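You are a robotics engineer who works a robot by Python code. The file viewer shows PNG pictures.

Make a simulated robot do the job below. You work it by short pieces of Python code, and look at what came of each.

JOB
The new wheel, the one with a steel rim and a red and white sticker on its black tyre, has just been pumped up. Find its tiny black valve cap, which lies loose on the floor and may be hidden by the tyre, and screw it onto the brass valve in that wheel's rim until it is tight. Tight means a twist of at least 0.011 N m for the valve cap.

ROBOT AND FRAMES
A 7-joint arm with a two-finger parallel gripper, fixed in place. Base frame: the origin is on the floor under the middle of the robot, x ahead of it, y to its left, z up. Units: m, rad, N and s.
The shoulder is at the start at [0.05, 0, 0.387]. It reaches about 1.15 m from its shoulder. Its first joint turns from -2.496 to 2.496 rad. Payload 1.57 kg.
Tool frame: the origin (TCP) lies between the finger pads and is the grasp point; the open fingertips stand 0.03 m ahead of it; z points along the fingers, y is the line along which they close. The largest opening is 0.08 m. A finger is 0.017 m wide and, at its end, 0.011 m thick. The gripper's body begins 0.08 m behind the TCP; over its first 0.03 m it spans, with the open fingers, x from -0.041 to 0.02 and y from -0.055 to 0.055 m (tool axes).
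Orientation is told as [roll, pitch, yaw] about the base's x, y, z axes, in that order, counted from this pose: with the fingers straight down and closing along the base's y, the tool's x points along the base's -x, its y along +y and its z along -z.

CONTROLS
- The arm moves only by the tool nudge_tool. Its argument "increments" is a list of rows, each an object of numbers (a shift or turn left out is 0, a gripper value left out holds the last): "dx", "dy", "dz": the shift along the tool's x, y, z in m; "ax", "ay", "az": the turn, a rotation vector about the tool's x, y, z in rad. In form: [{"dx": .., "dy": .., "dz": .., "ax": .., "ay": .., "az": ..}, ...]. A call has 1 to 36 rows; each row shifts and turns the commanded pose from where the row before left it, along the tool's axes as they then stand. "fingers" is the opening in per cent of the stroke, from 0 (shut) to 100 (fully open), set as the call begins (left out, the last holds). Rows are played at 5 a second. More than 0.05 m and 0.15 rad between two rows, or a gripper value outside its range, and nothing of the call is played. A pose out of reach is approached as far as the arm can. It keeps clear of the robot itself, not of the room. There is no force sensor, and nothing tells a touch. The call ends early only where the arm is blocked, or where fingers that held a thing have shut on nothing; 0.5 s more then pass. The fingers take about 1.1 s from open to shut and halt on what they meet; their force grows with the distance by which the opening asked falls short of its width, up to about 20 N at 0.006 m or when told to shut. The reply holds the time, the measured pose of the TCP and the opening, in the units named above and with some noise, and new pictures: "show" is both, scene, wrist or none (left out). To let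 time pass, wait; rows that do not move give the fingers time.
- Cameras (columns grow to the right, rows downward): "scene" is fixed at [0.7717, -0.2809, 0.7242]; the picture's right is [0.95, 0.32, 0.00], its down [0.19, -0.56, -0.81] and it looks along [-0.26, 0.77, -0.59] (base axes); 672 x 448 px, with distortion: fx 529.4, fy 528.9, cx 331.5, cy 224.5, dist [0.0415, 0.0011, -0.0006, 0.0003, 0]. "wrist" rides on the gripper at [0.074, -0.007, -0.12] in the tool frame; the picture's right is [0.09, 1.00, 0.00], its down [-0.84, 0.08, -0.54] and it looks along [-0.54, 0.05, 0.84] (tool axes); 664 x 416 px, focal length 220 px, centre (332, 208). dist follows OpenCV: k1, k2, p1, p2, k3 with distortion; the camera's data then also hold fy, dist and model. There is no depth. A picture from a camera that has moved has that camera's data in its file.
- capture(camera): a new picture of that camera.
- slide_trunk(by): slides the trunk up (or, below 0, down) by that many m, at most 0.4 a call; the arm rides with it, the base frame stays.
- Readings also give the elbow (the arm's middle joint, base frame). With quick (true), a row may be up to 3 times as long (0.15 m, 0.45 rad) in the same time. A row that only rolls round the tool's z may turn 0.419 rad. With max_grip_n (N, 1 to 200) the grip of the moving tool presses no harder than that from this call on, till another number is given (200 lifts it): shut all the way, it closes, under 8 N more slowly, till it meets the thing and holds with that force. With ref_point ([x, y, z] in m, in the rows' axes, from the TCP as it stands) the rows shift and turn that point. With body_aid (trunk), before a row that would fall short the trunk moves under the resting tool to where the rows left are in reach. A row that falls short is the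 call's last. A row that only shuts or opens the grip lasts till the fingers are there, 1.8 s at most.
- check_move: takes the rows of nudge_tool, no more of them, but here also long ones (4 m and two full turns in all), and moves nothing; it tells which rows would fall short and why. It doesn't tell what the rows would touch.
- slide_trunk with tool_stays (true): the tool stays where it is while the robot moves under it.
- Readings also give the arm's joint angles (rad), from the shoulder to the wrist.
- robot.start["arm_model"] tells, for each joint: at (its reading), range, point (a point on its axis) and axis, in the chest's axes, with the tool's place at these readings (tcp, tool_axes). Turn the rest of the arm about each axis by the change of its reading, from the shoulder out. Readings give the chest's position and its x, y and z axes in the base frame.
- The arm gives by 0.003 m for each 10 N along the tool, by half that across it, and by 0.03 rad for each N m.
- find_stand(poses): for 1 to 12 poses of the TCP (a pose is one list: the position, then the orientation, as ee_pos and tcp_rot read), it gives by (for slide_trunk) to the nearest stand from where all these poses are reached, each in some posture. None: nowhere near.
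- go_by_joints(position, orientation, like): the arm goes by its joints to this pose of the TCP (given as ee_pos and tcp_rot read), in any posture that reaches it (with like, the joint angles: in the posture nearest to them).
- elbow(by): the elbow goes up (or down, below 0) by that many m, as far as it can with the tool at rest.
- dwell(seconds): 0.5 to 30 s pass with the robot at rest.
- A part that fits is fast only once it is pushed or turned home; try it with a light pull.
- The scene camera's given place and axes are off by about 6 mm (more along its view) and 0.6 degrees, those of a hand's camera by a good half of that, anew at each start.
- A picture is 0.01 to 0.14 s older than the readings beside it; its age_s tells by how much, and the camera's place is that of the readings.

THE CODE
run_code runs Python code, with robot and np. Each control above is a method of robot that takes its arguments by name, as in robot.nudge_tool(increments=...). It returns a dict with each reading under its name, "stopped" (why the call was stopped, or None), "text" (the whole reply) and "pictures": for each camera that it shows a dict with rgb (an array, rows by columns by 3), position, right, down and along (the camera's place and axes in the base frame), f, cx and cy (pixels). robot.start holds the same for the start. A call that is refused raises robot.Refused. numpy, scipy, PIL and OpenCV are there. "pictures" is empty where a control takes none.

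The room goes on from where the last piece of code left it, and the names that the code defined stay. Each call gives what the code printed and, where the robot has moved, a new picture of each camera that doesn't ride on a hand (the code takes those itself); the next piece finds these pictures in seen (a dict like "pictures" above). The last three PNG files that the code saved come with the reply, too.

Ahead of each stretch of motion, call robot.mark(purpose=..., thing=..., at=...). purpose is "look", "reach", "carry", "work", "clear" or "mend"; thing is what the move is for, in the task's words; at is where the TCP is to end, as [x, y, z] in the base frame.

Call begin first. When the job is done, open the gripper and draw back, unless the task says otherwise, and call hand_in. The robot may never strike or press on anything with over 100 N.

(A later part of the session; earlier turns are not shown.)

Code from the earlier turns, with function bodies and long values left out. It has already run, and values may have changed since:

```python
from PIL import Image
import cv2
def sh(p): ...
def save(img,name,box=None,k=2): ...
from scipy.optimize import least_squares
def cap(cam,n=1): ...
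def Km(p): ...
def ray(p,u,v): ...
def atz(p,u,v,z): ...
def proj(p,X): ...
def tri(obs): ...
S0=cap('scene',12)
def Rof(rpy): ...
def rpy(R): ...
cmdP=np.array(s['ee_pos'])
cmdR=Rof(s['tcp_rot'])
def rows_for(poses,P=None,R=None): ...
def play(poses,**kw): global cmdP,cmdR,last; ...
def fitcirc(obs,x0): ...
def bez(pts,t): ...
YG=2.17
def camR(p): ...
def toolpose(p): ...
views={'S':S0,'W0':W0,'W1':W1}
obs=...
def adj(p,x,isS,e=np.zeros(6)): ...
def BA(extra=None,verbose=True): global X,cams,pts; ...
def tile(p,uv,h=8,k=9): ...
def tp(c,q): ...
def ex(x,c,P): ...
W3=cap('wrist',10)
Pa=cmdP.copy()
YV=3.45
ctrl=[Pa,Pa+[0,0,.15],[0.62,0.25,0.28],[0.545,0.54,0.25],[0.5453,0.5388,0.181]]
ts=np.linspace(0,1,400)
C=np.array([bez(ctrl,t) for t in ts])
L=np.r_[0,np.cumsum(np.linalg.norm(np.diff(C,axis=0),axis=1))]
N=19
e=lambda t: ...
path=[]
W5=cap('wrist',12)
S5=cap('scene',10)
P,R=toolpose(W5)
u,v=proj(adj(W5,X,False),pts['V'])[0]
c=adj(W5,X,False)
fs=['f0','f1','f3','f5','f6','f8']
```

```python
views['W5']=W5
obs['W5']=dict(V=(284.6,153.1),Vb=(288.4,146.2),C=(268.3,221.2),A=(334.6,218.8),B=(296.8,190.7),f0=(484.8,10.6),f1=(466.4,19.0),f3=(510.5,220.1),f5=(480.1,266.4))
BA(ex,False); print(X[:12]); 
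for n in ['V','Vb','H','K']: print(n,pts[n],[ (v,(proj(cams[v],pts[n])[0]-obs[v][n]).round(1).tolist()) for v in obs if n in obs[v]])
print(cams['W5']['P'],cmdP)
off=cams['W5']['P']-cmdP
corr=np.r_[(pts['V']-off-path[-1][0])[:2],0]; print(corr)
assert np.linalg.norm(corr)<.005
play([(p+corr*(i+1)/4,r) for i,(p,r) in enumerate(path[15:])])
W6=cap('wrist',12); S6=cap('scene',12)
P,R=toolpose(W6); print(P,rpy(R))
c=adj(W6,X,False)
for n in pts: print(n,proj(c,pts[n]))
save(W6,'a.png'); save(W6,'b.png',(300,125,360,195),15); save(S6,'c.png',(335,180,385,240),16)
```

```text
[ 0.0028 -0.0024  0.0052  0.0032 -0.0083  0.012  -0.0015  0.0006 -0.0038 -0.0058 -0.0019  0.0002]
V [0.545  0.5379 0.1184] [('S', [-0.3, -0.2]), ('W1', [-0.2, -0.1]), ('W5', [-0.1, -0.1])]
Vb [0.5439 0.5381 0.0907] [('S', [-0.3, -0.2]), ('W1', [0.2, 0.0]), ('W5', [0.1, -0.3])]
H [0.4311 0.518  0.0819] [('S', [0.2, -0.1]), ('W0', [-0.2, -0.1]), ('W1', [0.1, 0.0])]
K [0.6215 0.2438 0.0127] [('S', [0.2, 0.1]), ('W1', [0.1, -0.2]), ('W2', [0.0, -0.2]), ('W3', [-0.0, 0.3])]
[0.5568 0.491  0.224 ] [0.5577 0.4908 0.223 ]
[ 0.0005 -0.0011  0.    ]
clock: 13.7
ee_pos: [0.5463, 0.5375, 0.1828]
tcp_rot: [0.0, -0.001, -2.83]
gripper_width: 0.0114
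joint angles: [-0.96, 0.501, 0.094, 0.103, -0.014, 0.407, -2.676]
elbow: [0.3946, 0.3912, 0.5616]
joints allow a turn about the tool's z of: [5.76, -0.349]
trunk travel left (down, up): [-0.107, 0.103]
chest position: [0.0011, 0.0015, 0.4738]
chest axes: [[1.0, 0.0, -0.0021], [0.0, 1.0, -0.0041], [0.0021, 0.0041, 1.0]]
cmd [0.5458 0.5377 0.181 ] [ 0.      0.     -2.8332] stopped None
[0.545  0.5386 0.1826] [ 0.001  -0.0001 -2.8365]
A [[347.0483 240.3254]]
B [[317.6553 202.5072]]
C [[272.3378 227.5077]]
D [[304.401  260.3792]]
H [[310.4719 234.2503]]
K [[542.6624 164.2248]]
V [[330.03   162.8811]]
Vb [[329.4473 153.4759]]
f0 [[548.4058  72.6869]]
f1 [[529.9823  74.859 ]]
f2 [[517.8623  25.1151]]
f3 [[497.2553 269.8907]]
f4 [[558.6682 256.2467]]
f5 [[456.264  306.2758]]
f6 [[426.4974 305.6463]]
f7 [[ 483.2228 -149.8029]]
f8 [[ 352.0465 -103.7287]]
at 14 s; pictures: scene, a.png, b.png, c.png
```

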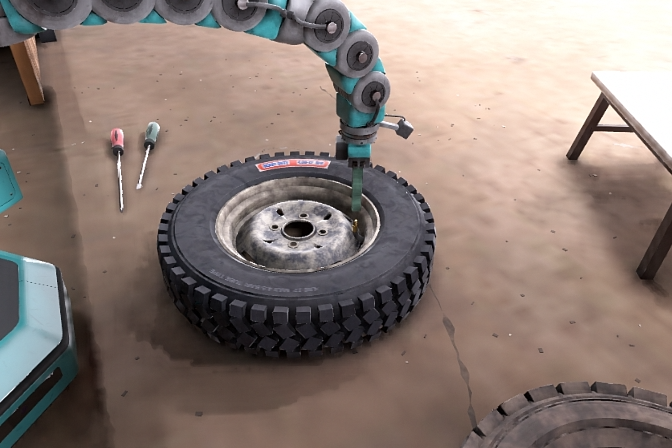

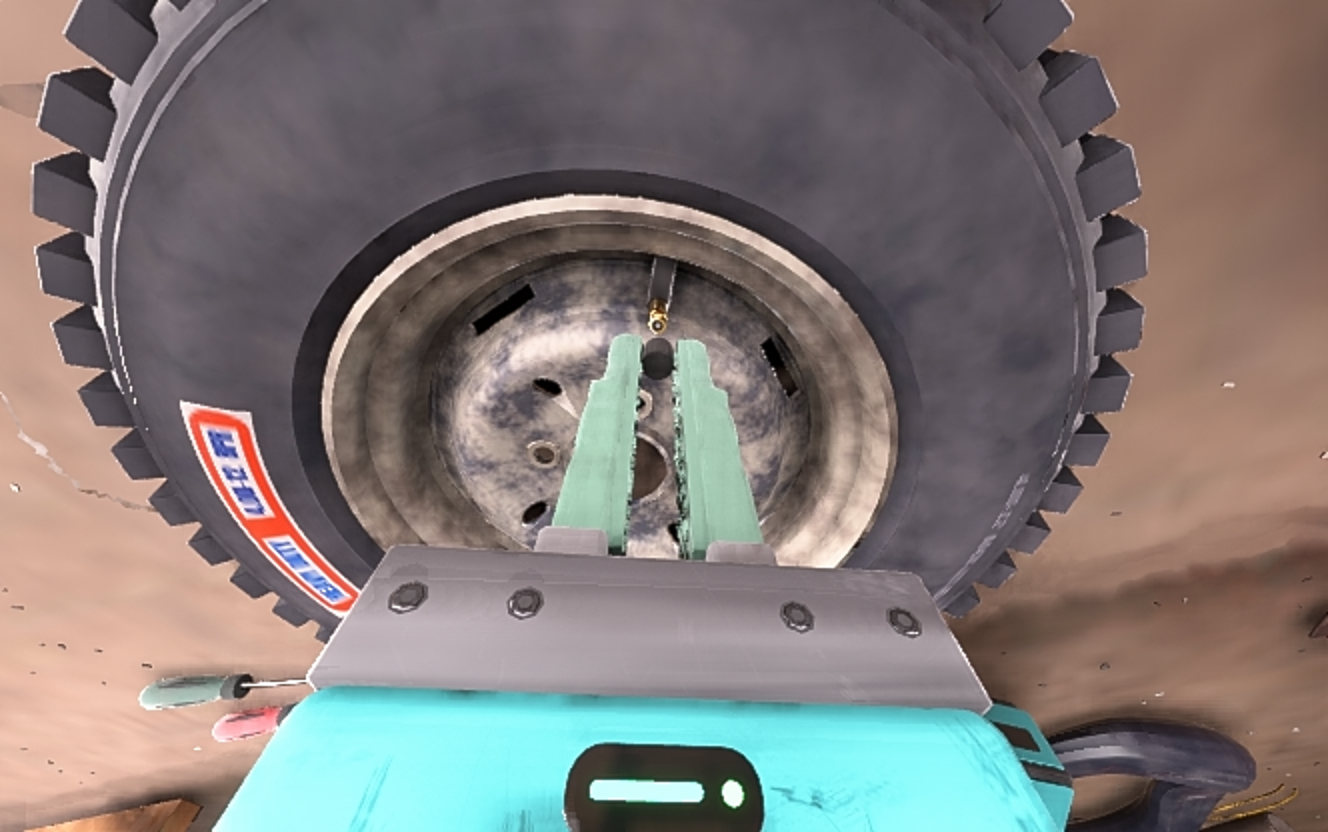

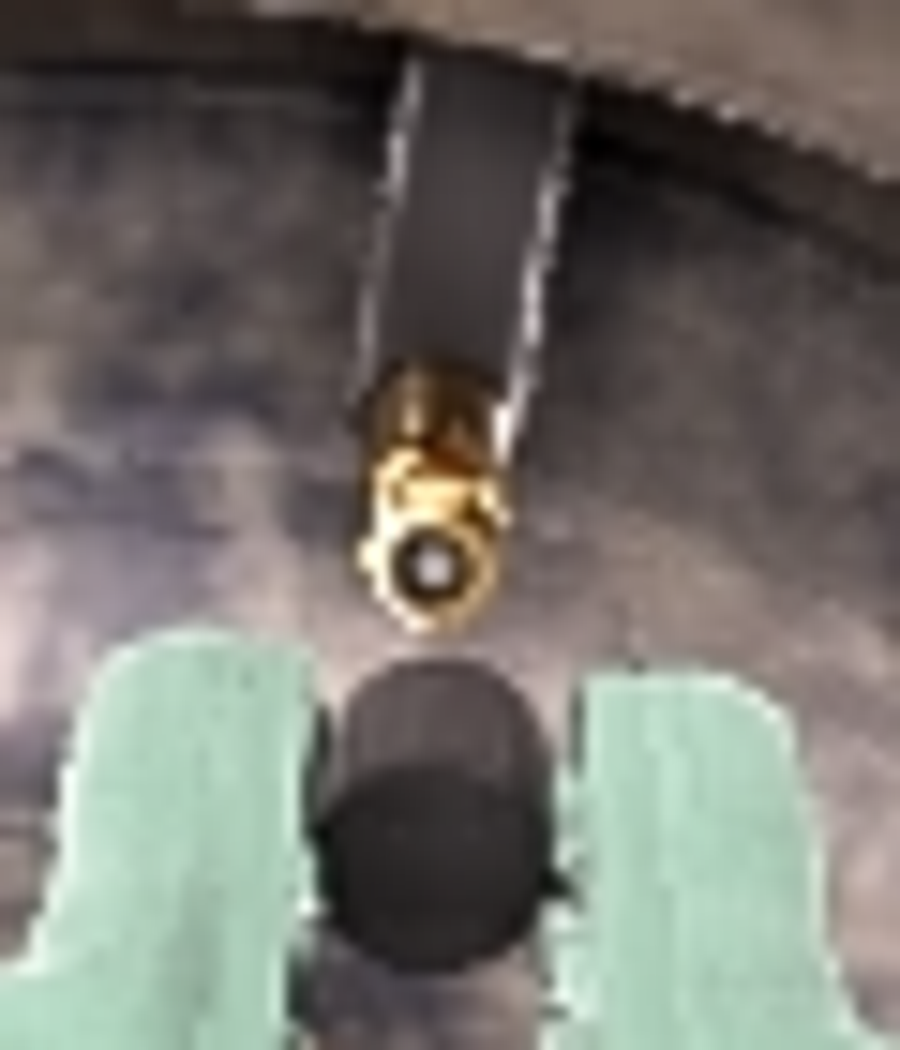

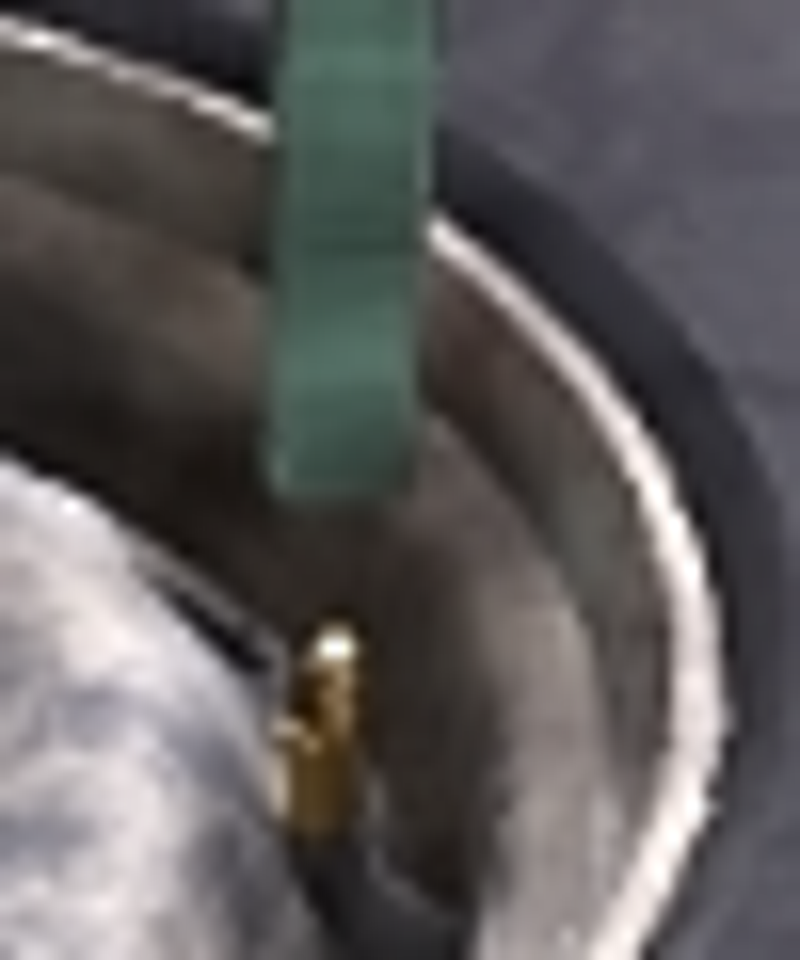

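```python
def match(vA,pA,cA,pB,cB,Q,half=.012,res=.0004):
    # plane-rectified patch match of point Q seen in A -> pixel in B
    def patch(p,c,h):
        g=np.arange(-h,h+1)*res; gx,gy=np.meshgrid(g,g)
        uv=proj(c,np.stack([Q[0]+gx.ravel(),Q[1]+gy.ravel(),np.full(gx.size,Q[2])],1))-.5
        return cv2.remap(p['rgb'].mean(2).astype(np.float32),uv[:,0].reshape(gx.shape).astype(np.float32),uv[:,1].reshape(gx.shape).astype(np.float32),cv2.INTER_CUBIC)
    h=int(half/res); m=12
    r=cv2.matchTemplate(patch(pB,cB,h+m),patch(pA,cA,h),cv2.TM_CCOEFF_NORMED)
    j,i=np.unravel_index(r.argmax(),r.shape)
    if not(0<i<2*m and 0<j<2*m): return None,0
    sub=lambda a,b,c:(a-c)/(2*(a-2*b+c))
    d=np.array([i-m+sub(*r[j,i-1:i+2]),j-m+sub(*r[j-1:j+2,i]),0])*res
    return proj(cB,Q+d)[0],r.max()
views['W6']=W6; obs['W6']=dict(V=(328.9,162.9),Vb=(328.8,153.6))
c6=adj(W6,X,False); c5=cams['W5']
cand={'C':((268.3,221.2),.0815),'s1':((258.8,191.3),.079),'s2':((273.8,247.3),.079),'s3':((234.5,165),.045),'t1':((141,231),.128),'t2':((162,262),.128),'t3':((153,244),.128),'f3':((510.5,220.1),.001),'f4':((576.5,191),.001),'f9':((615,106),.001),'f10':((606,276.5),.001),'f11':((31,214.3),.001)}
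for n,(uv,z) in cand.items():
    q,sc_=match('W5',W5,c5,W6,c6,atz(c5,*uv,z)); print(n,q,sc_)
    if sc_>.8: obs['W5'][n]=uv; obs['W6'][n]=tuple(q)
BA(ex,True)
c=cams['W6']
print('V tool',c['R'].T@(pts['V']-c['P']),'Vb',c['R'].T@(pts['Vb']-c['P']))
def intool(c,uv,z):
    o=c['R'].T@(c['position']-c['P']); d=c['R'].T@ray(c,*uv); return o+d*(z-o[2])/d[2]
for z in (.021,.022,.023): print(intool(c,(329.0,183.0),z), intool(c,(329.4,168.9),z+.0125))
print('finger in scene',proj(cams['S'],tp(c,(0,.013,.0305))),proj(cams['S'],tp(c,(0,0,.064))),proj(cams['S'],pts['V']))
```

```text
C [271.9987 227.3509] 0.8813399
s1 [273.2438 193.0274] 0.9563146
s2 [267.8287 256.1274] 0.85172564
s3 [252.0108 155.0787] 0.96080196
t1 [108.127  209.0746] 0.9773285
t2 [124.6762 250.9921] 0.9692913
t3 [119.5519 227.8097] 0.9646667
f3 [499.0422 270.2453] 0.15250275
f4 [558.3401 256.6701] 0.9231354
f9 [614.4653 192.0785] 0.93973845
f10 [552.4593 332.8074] 0.83725905
f11 None 0
cost 19.156108784687557 scene [ 0.0027 -0.0022  0.0057  0.0027 -0.0085  0.0121] wrist [-0.0015  0.0007 -0.0039 -0.0055 -0.0017 -0.0002] sd [0.0006 0.0005 0.0006 0.0012 0.0015 0.002 ]
W0 [ 0.0002 -0.0001 -0.0002 -0.0005 -0.0008 -0.001 ]
W1 [-0.0003 -0.0002 -0.0002 -0.0012  0.0012 -0.0004]
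W2 [-0.0001 -0.0004 -0.0003  0.0001  0.0007  0.0008]
W3 [-0.0003  0.0006  0.0003  0.0002  0.0001 -0.    ]
W5 [ 0.0005  0.0004  0.0007 -0.0003  0.0003 -0.    ]
W6 [ 0.     -0.0003 -0.0003  0.0002 -0.0003  0.0009]
A [0.4394 0.4692 0.0813] [0.0005 0.0005 0.0007] [('S', [0.1, 0.2]), ('W0', [-0.0, 0.1]), ('W1', [0.1, -0.0]), ('W5', [-0.1, 0.1])]
B [0.4798 0.5269 0.0812] [0.0006 0.0005 0.0008] [('S', [0.1, 0.2]), ('W0', [0.1, -0.0]), ('W1', [0.0, 0.1]), ('W5', [0.0, 0.1])]
C [0.4221 0.567  0.0809] [0.0007 0.0006 0.0009] [('S', [0.1, 0.2]), ('W1', [-0.2, -0.1]), ('W5', [-0.0, 0.1]), ('W6', [-0.2, 0.1])]
D [0.3813 0.5094 0.0809] [0.0007 0.0008 0.001 ] [('S', [-0.0, 0.0]), ('W0', [0.0, 0.0])]
H [0.4309 0.5181 0.0818] [0.0006 0.0008 0.001 ] [('S', [0.2, -0.1]), ('W0', [-0.2, -0.1]), ('W1', [0.1, 0.0])]
K [0.6215 0.2438 0.0127] [0.0005 0.0006 0.0009] [('S', [0.2, 0.1]), ('W1', [0.1, -0.2]), ('W2', [0.0, -0.2]), ('W3', [-0.1, 0.3])]
V [0.5447 0.5383 0.118 ] [0.0005 0.0005 0.0008] [('S', [-0.3, -0.1]), ('W1', [-0.1, -0.2]), ('W5', [-0.3, -0.0]), ('W6', [0.2, -0.0])]
Vb [0.5437 0.5383 0.0905] [0.0005 0.0005 0.0009] [('S', [-0.3, -0.2]), ('W1', [0.2, 0.0]), ('W5', [0.1, -0.2]), ('W6', [0.0, -0.1])]
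f0 [0.7067 0.3252 0.0015] [0.0006 0.0006 0.0006] [('S', [0.1, 0.2]), ('W1', [-0.0, 0.1]), ('W2', [0.1, 0.1]), ('W5', [-0.0, -0.0])]
f1 [0.6968 0.3429 0.0006] [0.0006 0.0007 0.0006] [('S', [-0.1, -0.1]), ('W2', [-0.0, 0.0]), ('W5', [0.0, -0.0])]
f10 [ 0.297  -0.2014  0.001 ] [0.0019 0.0031 0.001 ] [('W5', [-0.0, 0.1]), ('W6', [0.0, -0.1])]
f2 [0.725  0.394  0.0011] [0.0007 0.0013 0.0009] [('S', [0.1, 0.0]), ('W2', [0.0, 0.0])]
f3 [0.423  0.1186 0.0007] [0.0008 0.0006 0.0005] [('S', [-0.1, 0.1]), ('W0', [-0.1, 0.1]), ('W2', [-0.0, 0.1]), ('W5', [0.0, -0.1])]
f4 [0.4986 0.0378 0.0011] [0.0009 0.0009 0.0006] [('W0', [-0.2, 0.0]), ('W2', [-0.1, 0.0]), ('W5', [0.0, -0.0]), ('W6', [0.0, 0.0])]
f5 [0.2917 0.1126 0.0008] [0.0009 0.0007 0.0005] [('S', [0.0, -0.0]), ('W0', [0.2, -0.1]), ('W2', [0.1, -0.0]), ('W5', [0.1, 0.1])]
f6 [0.2674 0.179  0.001 ] [0.0008 0.0007 0.0006] [('S', [0.1, -0.0]), ('W0', [0.1, -0.0]), ('W2', [0.1, -0.0])]
f7 [0.7951 0.5086 0.0008] [0.0009 0.0017 0.0008] [('S', [-0.1, 0.0]), ('W2', [-0.0, 0.0])]
f8 [0.7326 0.5958 0.001 ] [0.0009 0.0021 0.0009] [('S', [-0.0, -0.0]), ('W2', [-0.0, -0.0])]
f9 [0.6335 0.0848 0.0011] [0.0008 0.0017 0.001 ] [('W5', [0.1, 0.0]), ('W6', [-0.1, -0.0])]
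s1 [0.4727 0.5783 0.0818] [0.0018 0.0007 0.0028] [('W5', [-0.0, 0.0]), ('W6', [0.0, -0.0])]
s2 [0.3709 0.5592 0.0818] [0.0032 0.0007 0.0031] [('W5', [0.0, -0.0]), ('W6', [-0.0, 0.0])]
s3 [0.5001 0.6138 0.0651] [0.0016 0.0011 0.0033] [('W5', [0.0, -0.3]), ('W6', [-0.1, 0.2])]
t1 [0.4164 0.7218 0.1213] [0.0036 0.0032 0.0035] [('W5', [-0.0, 0.1]), ('W6', [0.0, -0.0])]
t2 [0.3604 0.7107 0.1219] [0.0042 0.0028 0.0033] [('W5', [-0.1, 0.1]), ('W6', [0.0, -0.1])]
t3 [0.394  0.7139 0.1209] [0.0038 0.003  0.0034] [('W5', [-0.1, 0.1]), ('W6', [0.1, -0.1])]
V tool [-0.0003 -0.0001  0.0643] Vb [-0.0013 -0.0004  0.0918]
[ 0.0012 -0.0001  0.021 ] [ 0.0069 -0.0004  0.0335]
[ 0.0007 -0.0001  0.022 ] [ 0.0065 -0.0003  0.0345]
[ 0.0002 -0.      0.023 ] [ 0.006  -0.0003  0.0355]
finger in scene [[356.4173 209.966 ]] [[355.7393 220.1738]] [[355.5702 220.2559]]
at 14 s; pictures: none, as the robot has not moved
```

```python
d=c['R']@np.array([-.0007,0,.027]); Pa=cmdP.copy()
play([(Pa+d*t,cmdR) for t in (.4,.75,1)])
W7=cap('wrist',12); S7=cap('scene',12)
P,R=toolpose(W7); print(P,rpy(R))
save(W7,'a.png'); save(W7,'b.png',(300,125,360,195),15); save(S7,'c.png',(335,180,385,240),16)
```

```text
clock: 15.0
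ee_pos: [0.5465, 0.537, 0.1523]
tcp_rot: [0.0, 0.001, -2.83]
gripper_width: 0.0114
joint angles: [-0.948, 0.52, 0.086, 0.096, -0.002, 0.398, -2.676]
elbow: [0.3981, 0.3906, 0.5339]
joints allow a turn about the tool's z of: [5.76, -0.349]
trunk travel left (down, up): [-0.107, 0.103]
chest position: [0.0011, 0.0015, 0.4738]
chest axes: [[1.0, 0.0, -0.0021], [0.0, 1.0, -0.0041], [0.0021, 0.0041, 1.0]]
cmd [0.5452 0.5374 0.154 ] [ 0.      0.     -2.8332] stopped None
[0.5446 0.5365 0.1529] [ 0.     -0.0005 -2.835 ]
at 15 s; pictures: scene, a.png, b.png, c.png
```

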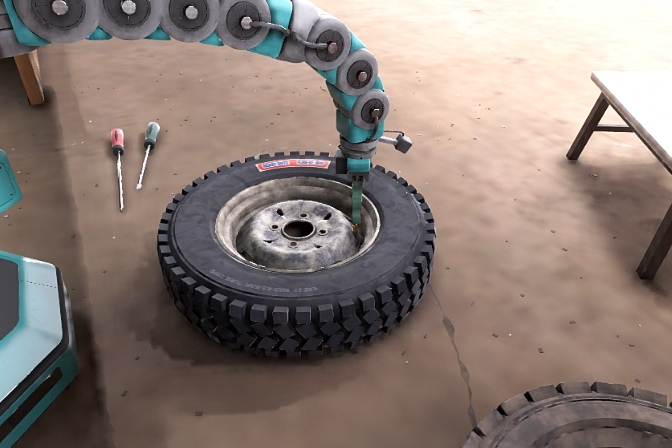

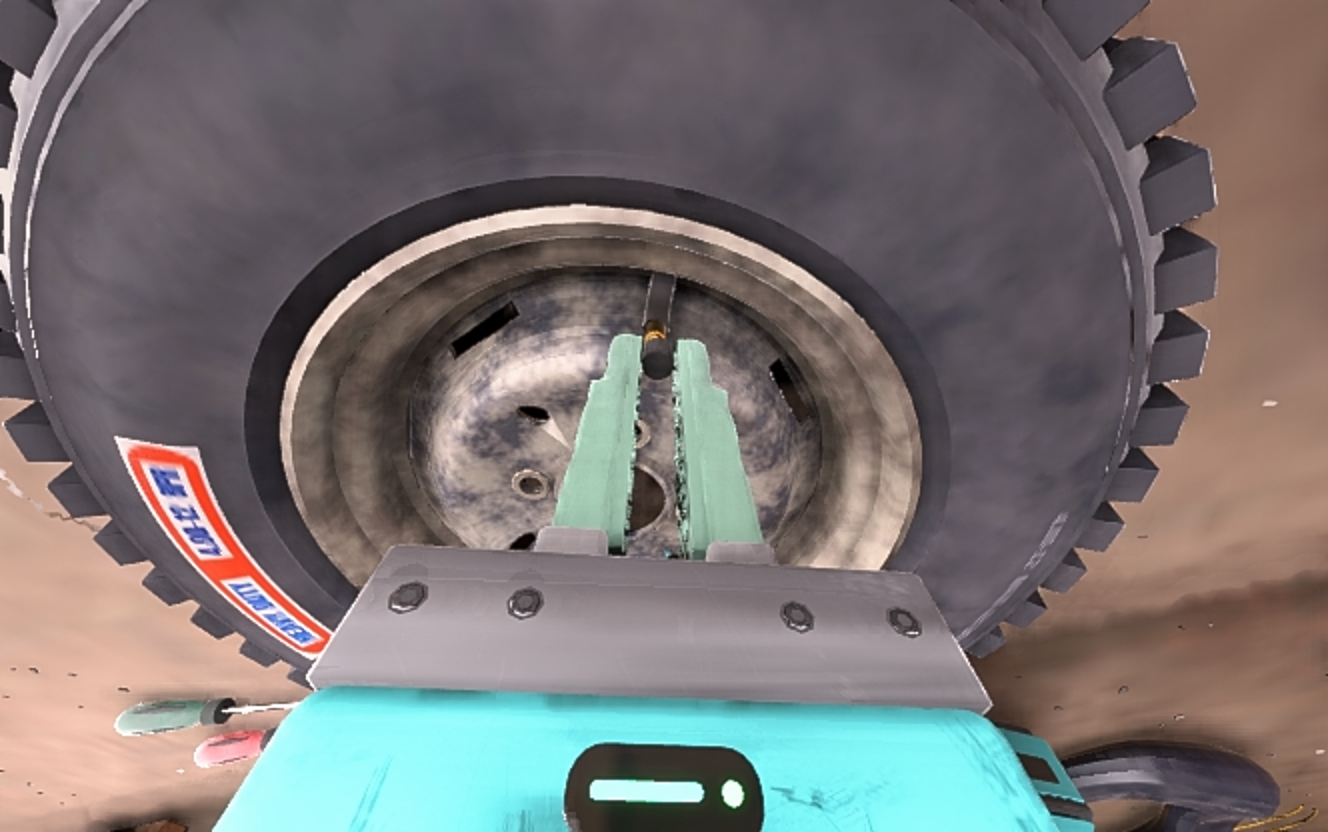

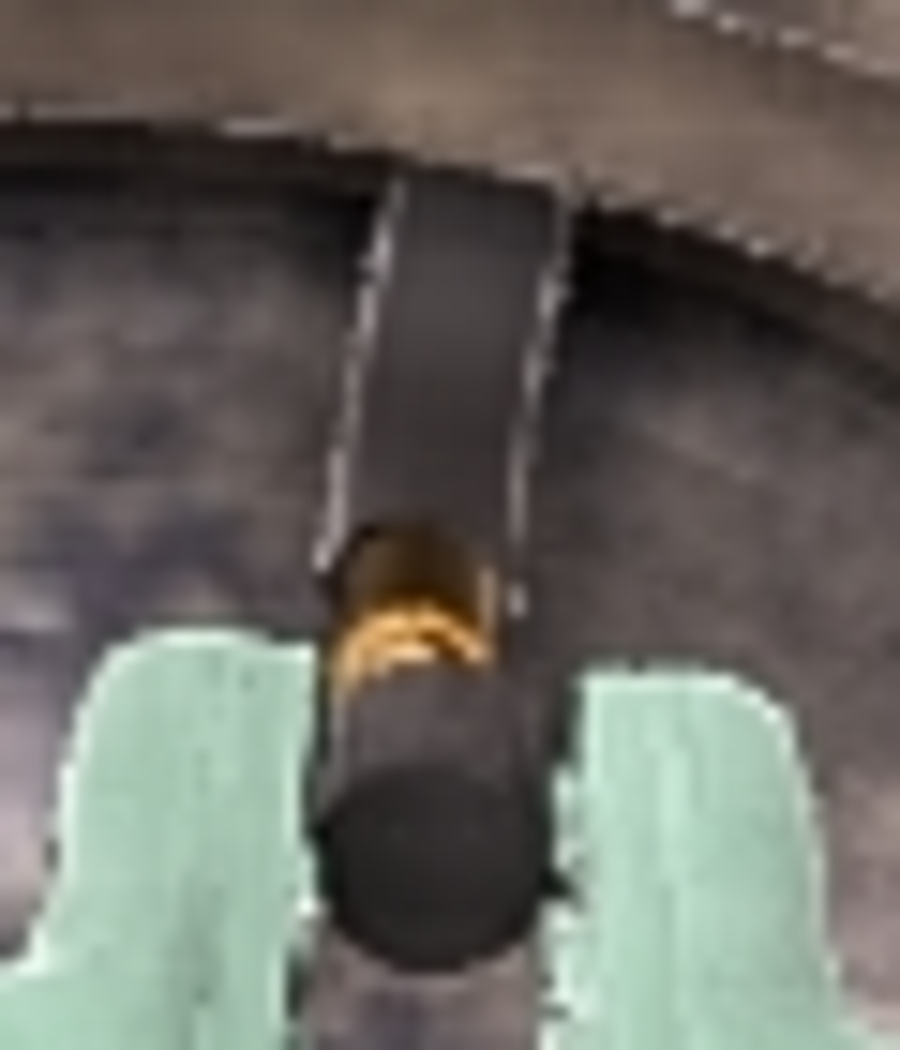

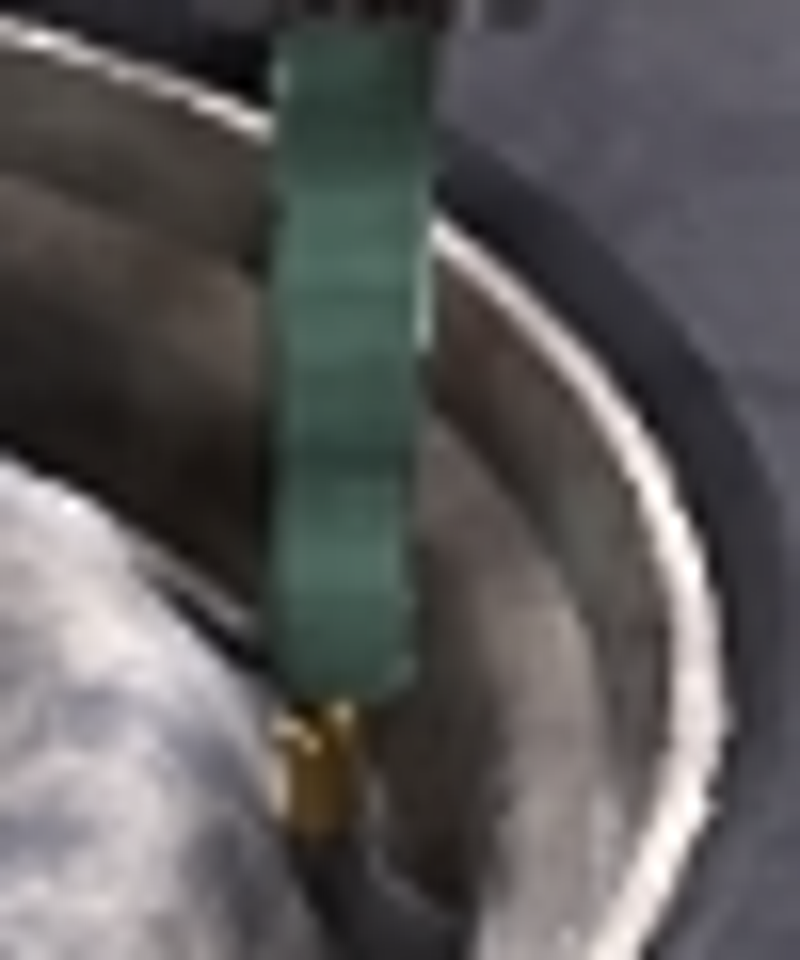

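```python
gm=np.full((416,664),255,np.uint8)
cv2.fillPoly(gm,[np.array([(298,160),(360,164),(392,272),(462,280),(500,345),(540,416),(100,416),(150,335),(190,265),(265,258)])],0)
gm2=cv2.erode(gm,np.ones((21,21),np.uint8)); gm2[:14]=0; gm2[:,:16]=0; gm2[:,-16:]=0
Hc=pts['H'].copy()
def surf(c,uv):
    prof=lambda r: np.interp(r,[0,.08,.10,.115,.135,.145,.16,.17,.21,.25,.275,.285,.286,9],[.08,.08,.072,.06,.06,.09,.11,.113,.123,.115,.108,.09,0,0])
    d=ray(c,*uv); t=np.arange(.05,1,.001); Q=c['position']+t[:,None]*d
    h=Q[:,2]<=prof(np.linalg.norm(Q[:,:2]-Hc[:2],axis=1))
    return Q[h.argmax()] if h.any() else None
def ok(uv): return 0<=uv[0]<664 and 0<=uv[1]<416 and gm2[int(uv[1]),int(uv[0])]>0
g=W6['rgb'].mean(2).astype(np.float32)
ft=cv2.goodFeaturesToTrack(cv2.GaussianBlur(g,(0,0),1),110,.003,14,mask=gm2,blockSize=7)[:,0]+.5
views['W7']=W7; obs['W7']=dict(Vb=(327.7,164.9))
cs=dict(cams); cs['W7']=adj(W7,X,False)
for i,uv in enumerate(ft):
    Q=surf(cs['W6'],uv)
    if Q is None or np.linalg.norm(Q[:2]-Hc[:2])>.255 : continue
    o={}
    for v in ['W1','W5','W7']:
        if not ok(proj(cs[v],Q)[0]): continue
        q,sc_=match('',W6,cs['W6'],views[v],cs[v],Q,half=.009,res=.0005)
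        if sc_>.92: o[v]=tuple(q)
    if 'W5' in o and 'W7' in o:
        obs['W6'][f'g{i}']=tuple(uv)
        for v in o: obs[v][f'g{i}']=o[v]
for n in ['C','s1','s3','t1','t2','t3','f9','f10']:
    q,sc_=match('',W6,cs['W6'],W7,cs['W7'],atz(cs['W6'],*obs['W6'][n],pts[n][2]))
    if sc_>.85: obs['W7'][n]=tuple(q)
print({v:len(o) for v,o in obs.items()})
BA(ex,False); print(X[:12])
for v in ['W5','W6','W7']:
    c=cams[v]; e_=np.array([proj(c,pts[n])[0]-obs[v][n] for n in obs[v]])
    print(v,c['P'],rpy(c['R']),'rms',e_.std(),np.abs(e_).max(),'V tool',c['R'].T@(pts['V']-c['P']),'Vb',c['R'].T@(pts['Vb']-c['P']))
print(pts['V'],pts['Vb'])
print('finger in scene',proj(cams['S'],tp(c,(0,.013,.0305))),proj(cams['S'],pts['V']))
for S in (S6,S7):
    G=S['rgb'][...,1]-S['rgb'][...,0]; G0=S0['rgb'][...,1]-S0['rgb'][...,0]; D=np.clip(G-G0,0,None)
    for r0 in (196,202,206,212,218):
        w_=D[r0:r0+4,346:368].mean(0); print(r0,((w_*(np.arange(346,368)+.5)).sum()/w_.sum()).round(2),w_.sum().round(),end=' | ')
    print()
```

```text
{'S': 16, 'W0': 8, 'W1': 8, 'W2': 10, 'W3': 1, 'W5': 43, 'W6': 37, 'W7': 33}
[ 0.0027 -0.0024  0.0057  0.0029 -0.0086  0.0123 -0.0014  0.0006 -0.004  -0.0057 -0.002  -0.0003]
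W5 [0.5568 0.491  0.2241] [-0.0016 -0.0032 -3.1066] rms 0.17834210313259913 0.7083429099672003 V tool [-0.0103 -0.0475  0.1061] Vb [-0.0112 -0.0471  0.1332]
W6 [0.5445 0.5383 0.1819] [ 0.0012 -0.0008 -2.8344] rms 0.39160936899083765 1.8459353810906691 V tool [ 0.0001 -0.0001  0.0638] Vb [-0.001  -0.0001  0.0908]
W7 [0.5452 0.5368 0.1535] [ 0.0002  0.0004 -2.8364] rms 0.38316179587883614 1.840387323328855 V tool [-0.0002 -0.0016  0.0354] Vb [-0.0013 -0.0016  0.0625]
[0.5446 0.5383 0.1181] [0.5436 0.5379 0.0911]
finger in scene [[355.7859 222.5699]] [[355.5407 220.2592]]
196 356.54 267.0 | 202 356.25 303.0 | 206 356.23 239.0 | 212 356.72 9.0 | 218 360.85 2.0 | 
196 356.93 335.0 | 202 356.62 282.0 | 206 356.69 244.0 | 212 356.36 260.0 | 218 356.44 228.0 |
at 15 s; pictures: none, as the robot has not moved
```

```python
good=[n for n in obs['W7'] if n not in('Vb',) and max(np.abs(proj(cams[v],pts[n])[0]-obs[v][n]).max() for v in obs if n in obs[v])<.6]
for v in obs:
    for n in list(obs[v]):
        if n[0]=='g' and n not in good: del obs[v][n]
BA(ex,False)
c=cams['W7']; print(len(good),'V tool',c['R'].T@(pts['V']-c['P']),pts['V'])
keys=[(W7,cams['W7'],[atz(cams['W7'],*obs['W7'][n],pts[n][2]) for n in good])]
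def track(W,thr=.88):
    e0=np.zeros(6)
    for it in range(2):
        c=adj(W,X,False,e0); Qs=[];U=[]
        for Wk,ck,QQ in keys:
            for Q in QQ:
                if not ok(proj(c,Q)[0]): continue
                q,sc_=match('',Wk,ck,W,c,Q,half=.009,res=.0005)
                if sc_>thr: Qs.append(Q);U.append(q)
        if len(Qs)<4: print('few',len(Qs)); return c
        Qs=np.array(Qs);U=np.array(U)
        f=lambda e: np.r_[((proj(adj(W,X,False,e),Qs)-U)/.25).ravel(),e[:3]/.001,e[3:]/.002]
        r=least_squares(f,e0,x_scale=.001,loss='soft_l1'); e0=r.x
    c=adj(W,X,False,e0)
    print('n',len(Qs),'rms',(r.fun[:-6].std()*.25).round(2),'P',c['P'],rpy(c['R']),'V tool mm',(1000*c['R'].T@(pts['V']-c['P'])).round(2))
    return c
def look(box=(300,140,360,200)):
    global W,S,c
    W=cap('wrist',12); S=cap('scene',10); c=track(W); hist.append((W,S,c))
    A=Image.fromarray(W['rgb'].astype(np.uint8)).crop(box).resize((780,780),Image.BICUBIC)
    B=Image.fromarray(S['rgb'].astype(np.uint8)).crop((336,190,376,242)).resize((600,780),Image.BICUBIC)
    Image.fromarray(np.hstack([np.array(A),np.array(B)])).save('b.png')
hist=[]
track(W7)
play([(cmdP+cmdR@np.array([-.001,-.0015,0]),cmdR)])
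look()
```

```text
26 V tool [-0.0004 -0.0013  0.0351] [0.5445 0.5382 0.1182]
n 26 rms 0.01 P [0.5453 0.537  0.1533] [ 0.0004 -0.0007 -2.8357] V tool mm [-0.36 -1.33 35.08]
clock: 15.5
ee_pos: [0.5451, 0.5381, 0.1532]
tcp_rot: [0.0, 0.001, -2.83]
gripper_width: 0.0114
joint angles: [-0.949, 0.518, 0.084, 0.096, -0.003, 0.398, -2.672]
elbow: [0.3971, 0.3944, 0.5363]
joints allow a turn about the tool's z of: [5.76, -0.349]
trunk travel left (down, up): [-0.107, 0.103]
chest position: [0.0011, 0.0015, 0.4738]
chest axes: [[1.0, 0.0, -0.0021], [0.0, 1.0, -0.0041], [0.0021, 0.0041, 1.0]]
cmd [0.5438 0.5386 0.154 ] [ 0.      0.     -2.8332] stopped None
n 25 rms 0.43 P [0.5434 0.5383 0.1539] [ 0.      0.0002 -2.8358] V tool mm [ 1.02  0.49 35.65]
at 16 s; pictures: scene, b.png
```

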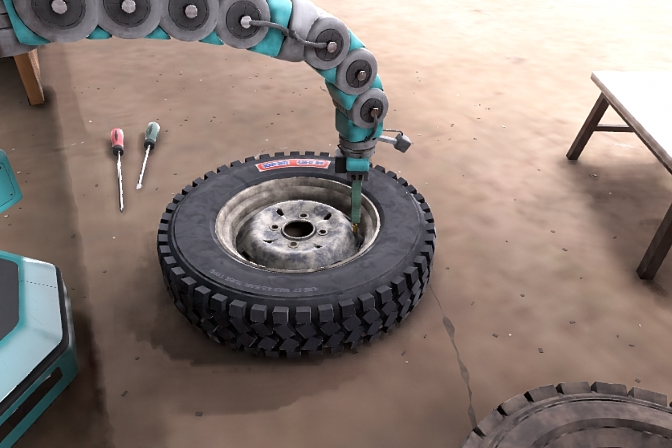

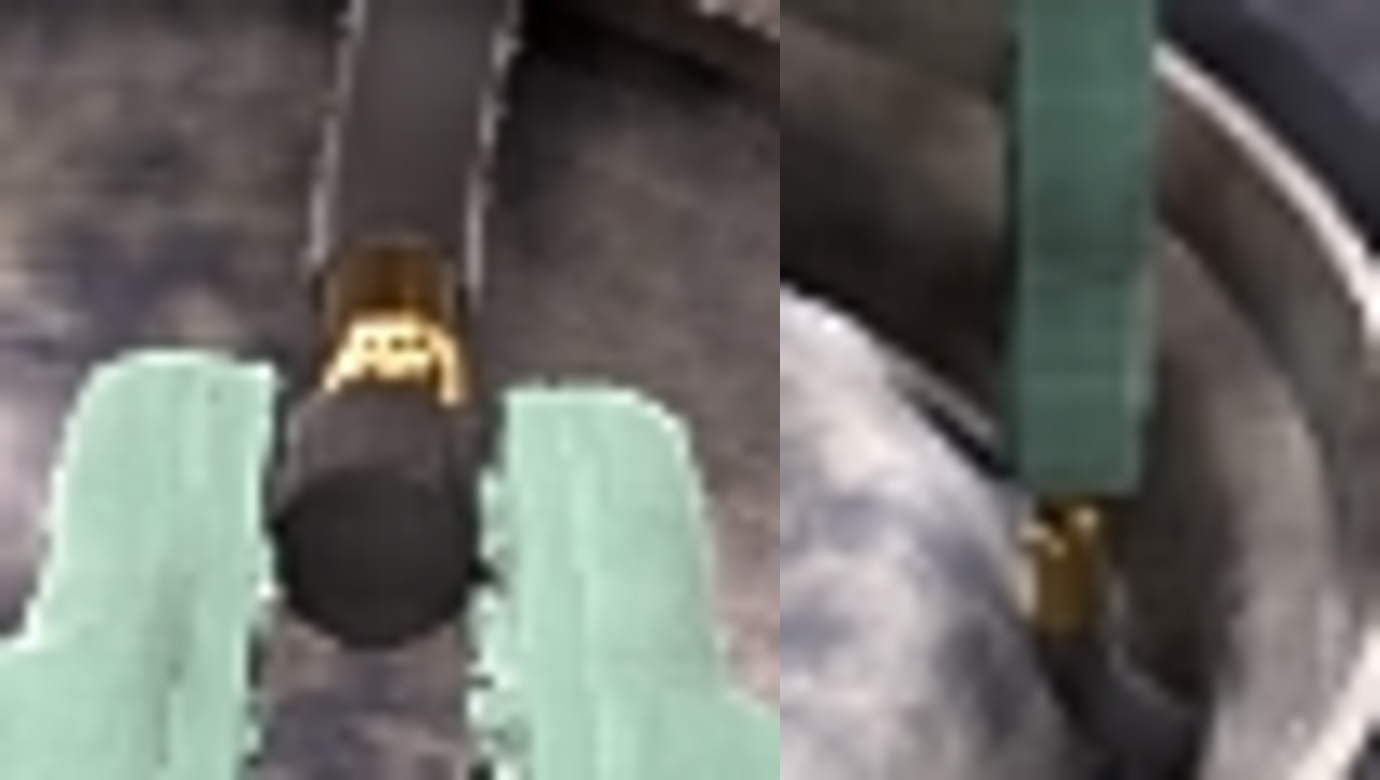

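```python
Pa=cmdP.copy(); d=cmdR@np.array([.0001,.0002,.0045])
play([(Pa+d*t,cmdR) for t in (.35,.7,1)])
look()
```

```text
clock: 16.3
ee_pos: [0.5449, 0.5377, 0.1511]
tcp_rot: [-0.001, -0.001, -2.832]
gripper_width: 0.0114
joint angles: [-0.997, 0.524, 0.117, 0.091, 0.002, 0.401, -2.69]
elbow: [0.3948, 0.3948, 0.5333]
joints allow a turn about the tool's z of: [5.76, -0.349]
trunk travel left (down, up): [-0.107, 0.103]
chest position: [0.0009, 0.0013, 0.4739]
chest axes: [[1.0, -0.0002, -0.0016], [0.0002, 1.0, -0.0037], [0.0016, 0.0037, 1.0]]
cmd [0.5439 0.5384 0.1495] [ 0.      0.     -2.8332] stopped None
n 25 rms 0.38 P [0.5426 0.5383 0.1517] [-0.001 -0.001 -2.837] V tool mm [ 1.85  0.76 33.44]
at 16 s; pictures: scene, b.png
```

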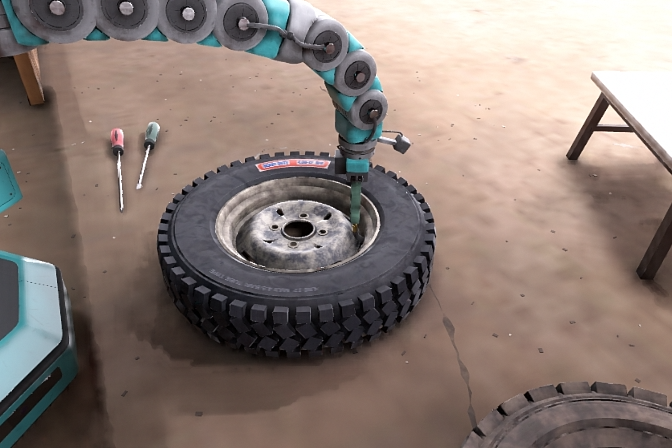

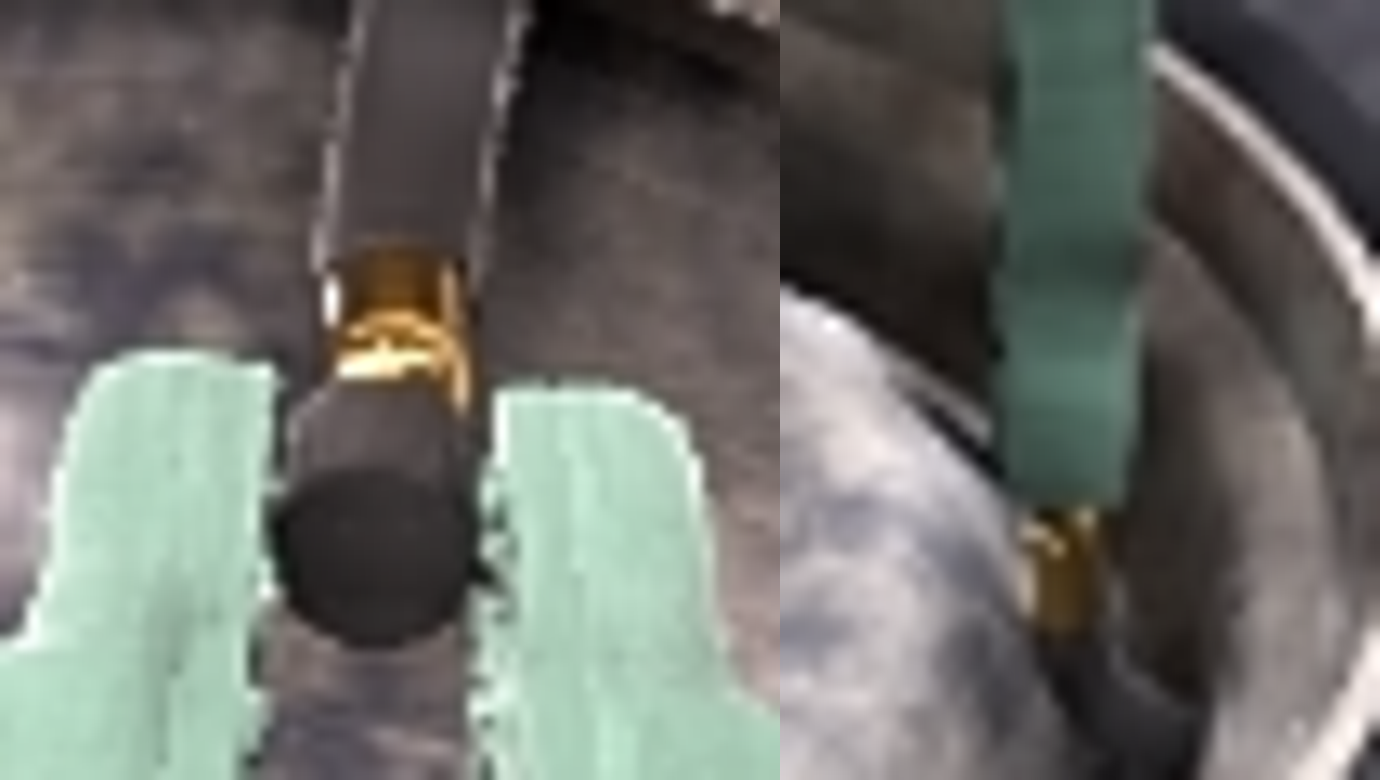

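```python
Pa=cmdP.copy()
play([(Pa+cmdR@np.array([.0001,.0001,-.0025]),cmdR),(Pa+cmdR@np.array([.0007,.0006,-.0035]),cmdR)])
look()
```

```text
clock: 17.1
ee_pos: [0.5443, 0.5377, 0.1527]
tcp_rot: [0.001, 0.003, -2.83]
gripper_width: 0.0114
joint angles: [-0.995, 0.522, 0.117, 0.093, -0.002, 0.401, -2.69]
elbow: [0.396, 0.3916, 0.5362]
joints allow a turn about the tool's z of: [5.76, -0.349]
trunk travel left (down, up): [-0.107, 0.103]
chest position: [0.0011, 0.0015, 0.4737]
chest axes: [[1.0, 0.0, -0.0021], [0.0, 1.0, -0.0041], [0.0021, 0.0041, 1.0]]
cmd [0.5448 0.538  0.153 ] [ 0.      0.     -2.8332] stopped None
n 25 rms 0.34 P [0.5429 0.5385 0.1532] [ 0.0002 -0.0004 -2.836 ] V tool mm [ 1.47  0.77 35.02]
at 17 s; pictures: scene, b.png
```

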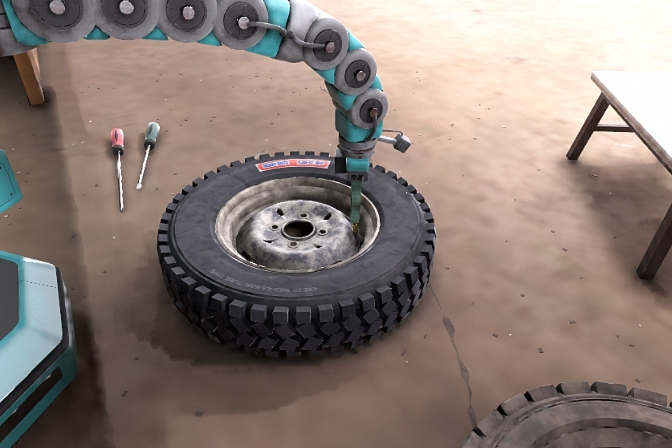

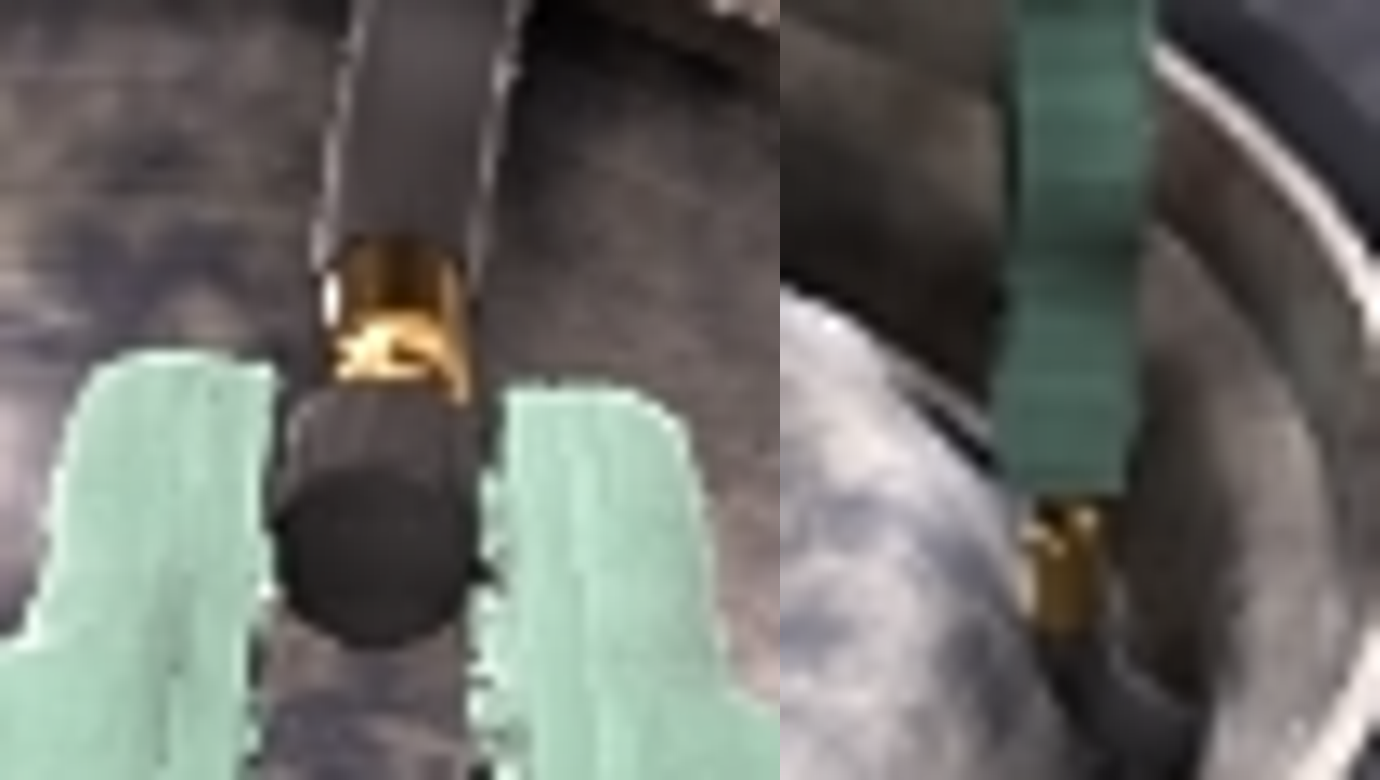

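```python
play([(cmdP+cmdR@np.array([.0005,.0007,0]),cmdR)])
look()
```

```text
clock: 17.4
ee_pos: [0.5457, 0.5372, 0.1516]
tcp_rot: [0.001, 0.003, -2.83]
gripper_width: 0.0114
joint angles: [-0.995, 0.522, 0.117, 0.093, -0.002, 0.4, -2.69]
elbow: [0.396, 0.3916, 0.5362]
joints allow a turn about the tool's z of: [5.76, -0.349]
trunk travel left (down, up): [-0.107, 0.103]
chest position: [0.0011, 0.0016, 0.4737]
chest axes: [[1.0, 0.0, -0.0021], [0.0, 1.0, -0.0041], [0.0021, 0.0041, 1.0]]
cmd [0.5455 0.5375 0.153 ] [ 0.      0.     -2.8332] stopped None
n 26 rms 0.15 P [0.5433 0.5377 0.1528] [ 0.0004 -0.0002 -2.8359] V tool mm [ 1.3  -0.11 34.64]
at 17 s; pictures: scene, b.png
```

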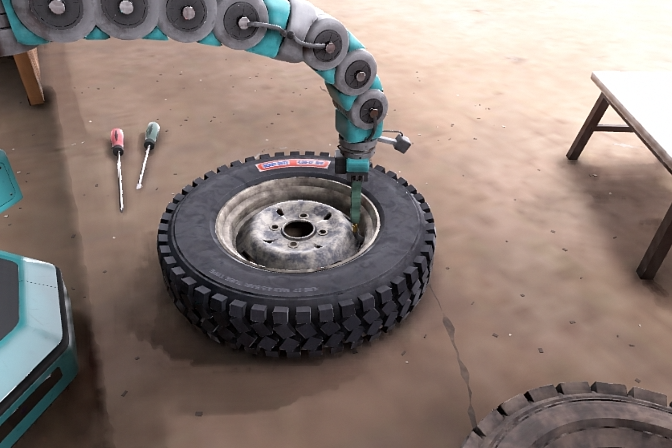

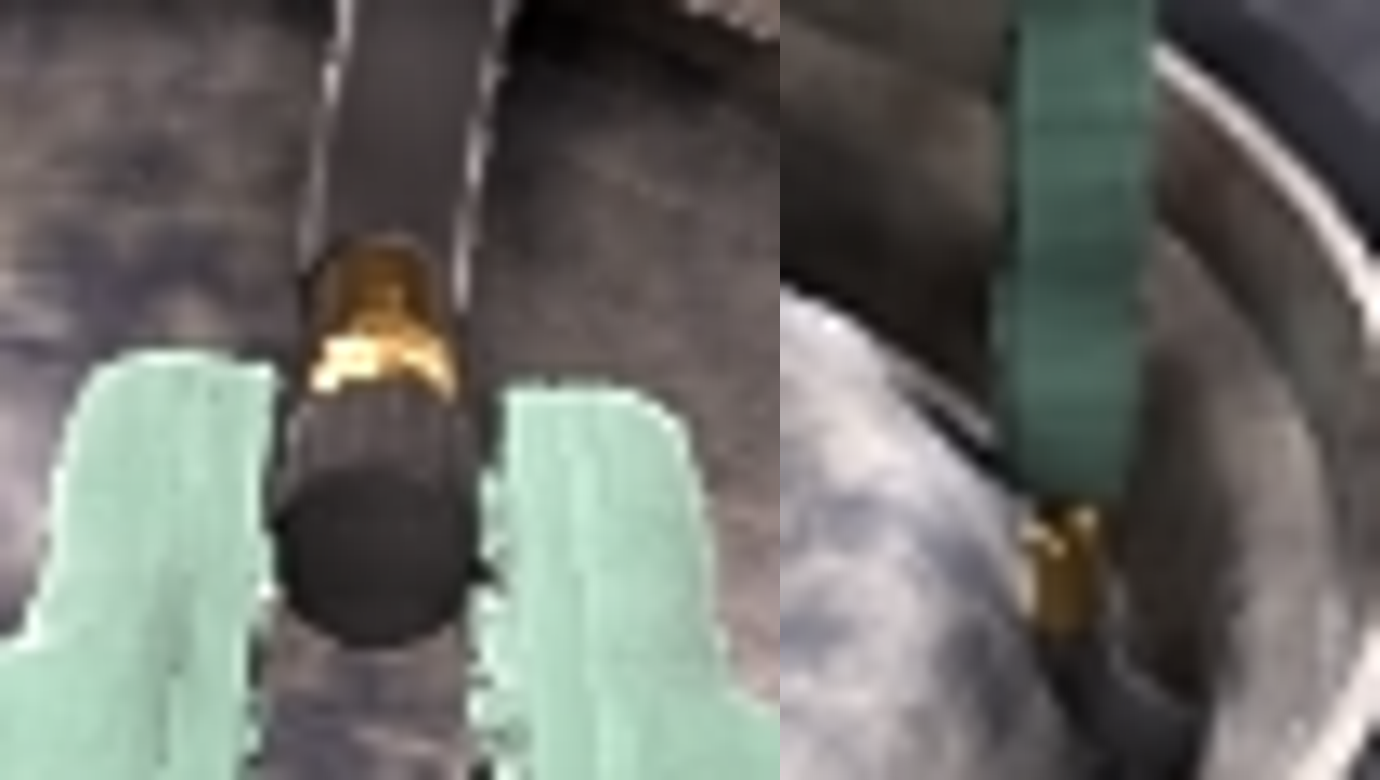

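```python
Pa=cmdP.copy()
play([(Pa+cmdR@np.array([.0003,-.0001,.001]),cmdR),(Pa+cmdR@np.array([.0003,-.0002,.002]),cmdR),(Pa+cmdR@np.array([.0003,-.0002,.003]),cmdR)])
look()
```

```text
clock: 18.2
ee_pos: [0.5449, 0.5383, 0.1508]
tcp_rot: [0.001, 0.001, -2.83]
gripper_width: 0.0114
joint angles: [-0.993, 0.525, 0.115, 0.089, 0.002, 0.403, -2.688]
elbow: [0.3939, 0.3932, 0.5331]
joints allow a turn about the tool's z of: [5.76, -0.349]
trunk travel left (down, up): [-0.107, 0.103]
chest position: [0.0008, 0.0013, 0.4739]
chest axes: [[1.0, 0.0, -0.0016], [0.0, 1.0, -0.0036], [0.0016, 0.0036, 1.0]]
cmd [0.5457 0.5378 0.15  ] [ 0.      0.     -2.8332] stopped None
n 25 rms 0.29 P [0.5428 0.5386 0.1515] [ 0.0012 -0.0023 -2.8355] V tool mm [ 1.59  0.95 33.3 ]
at 18 s; pictures: scene, b.png
```

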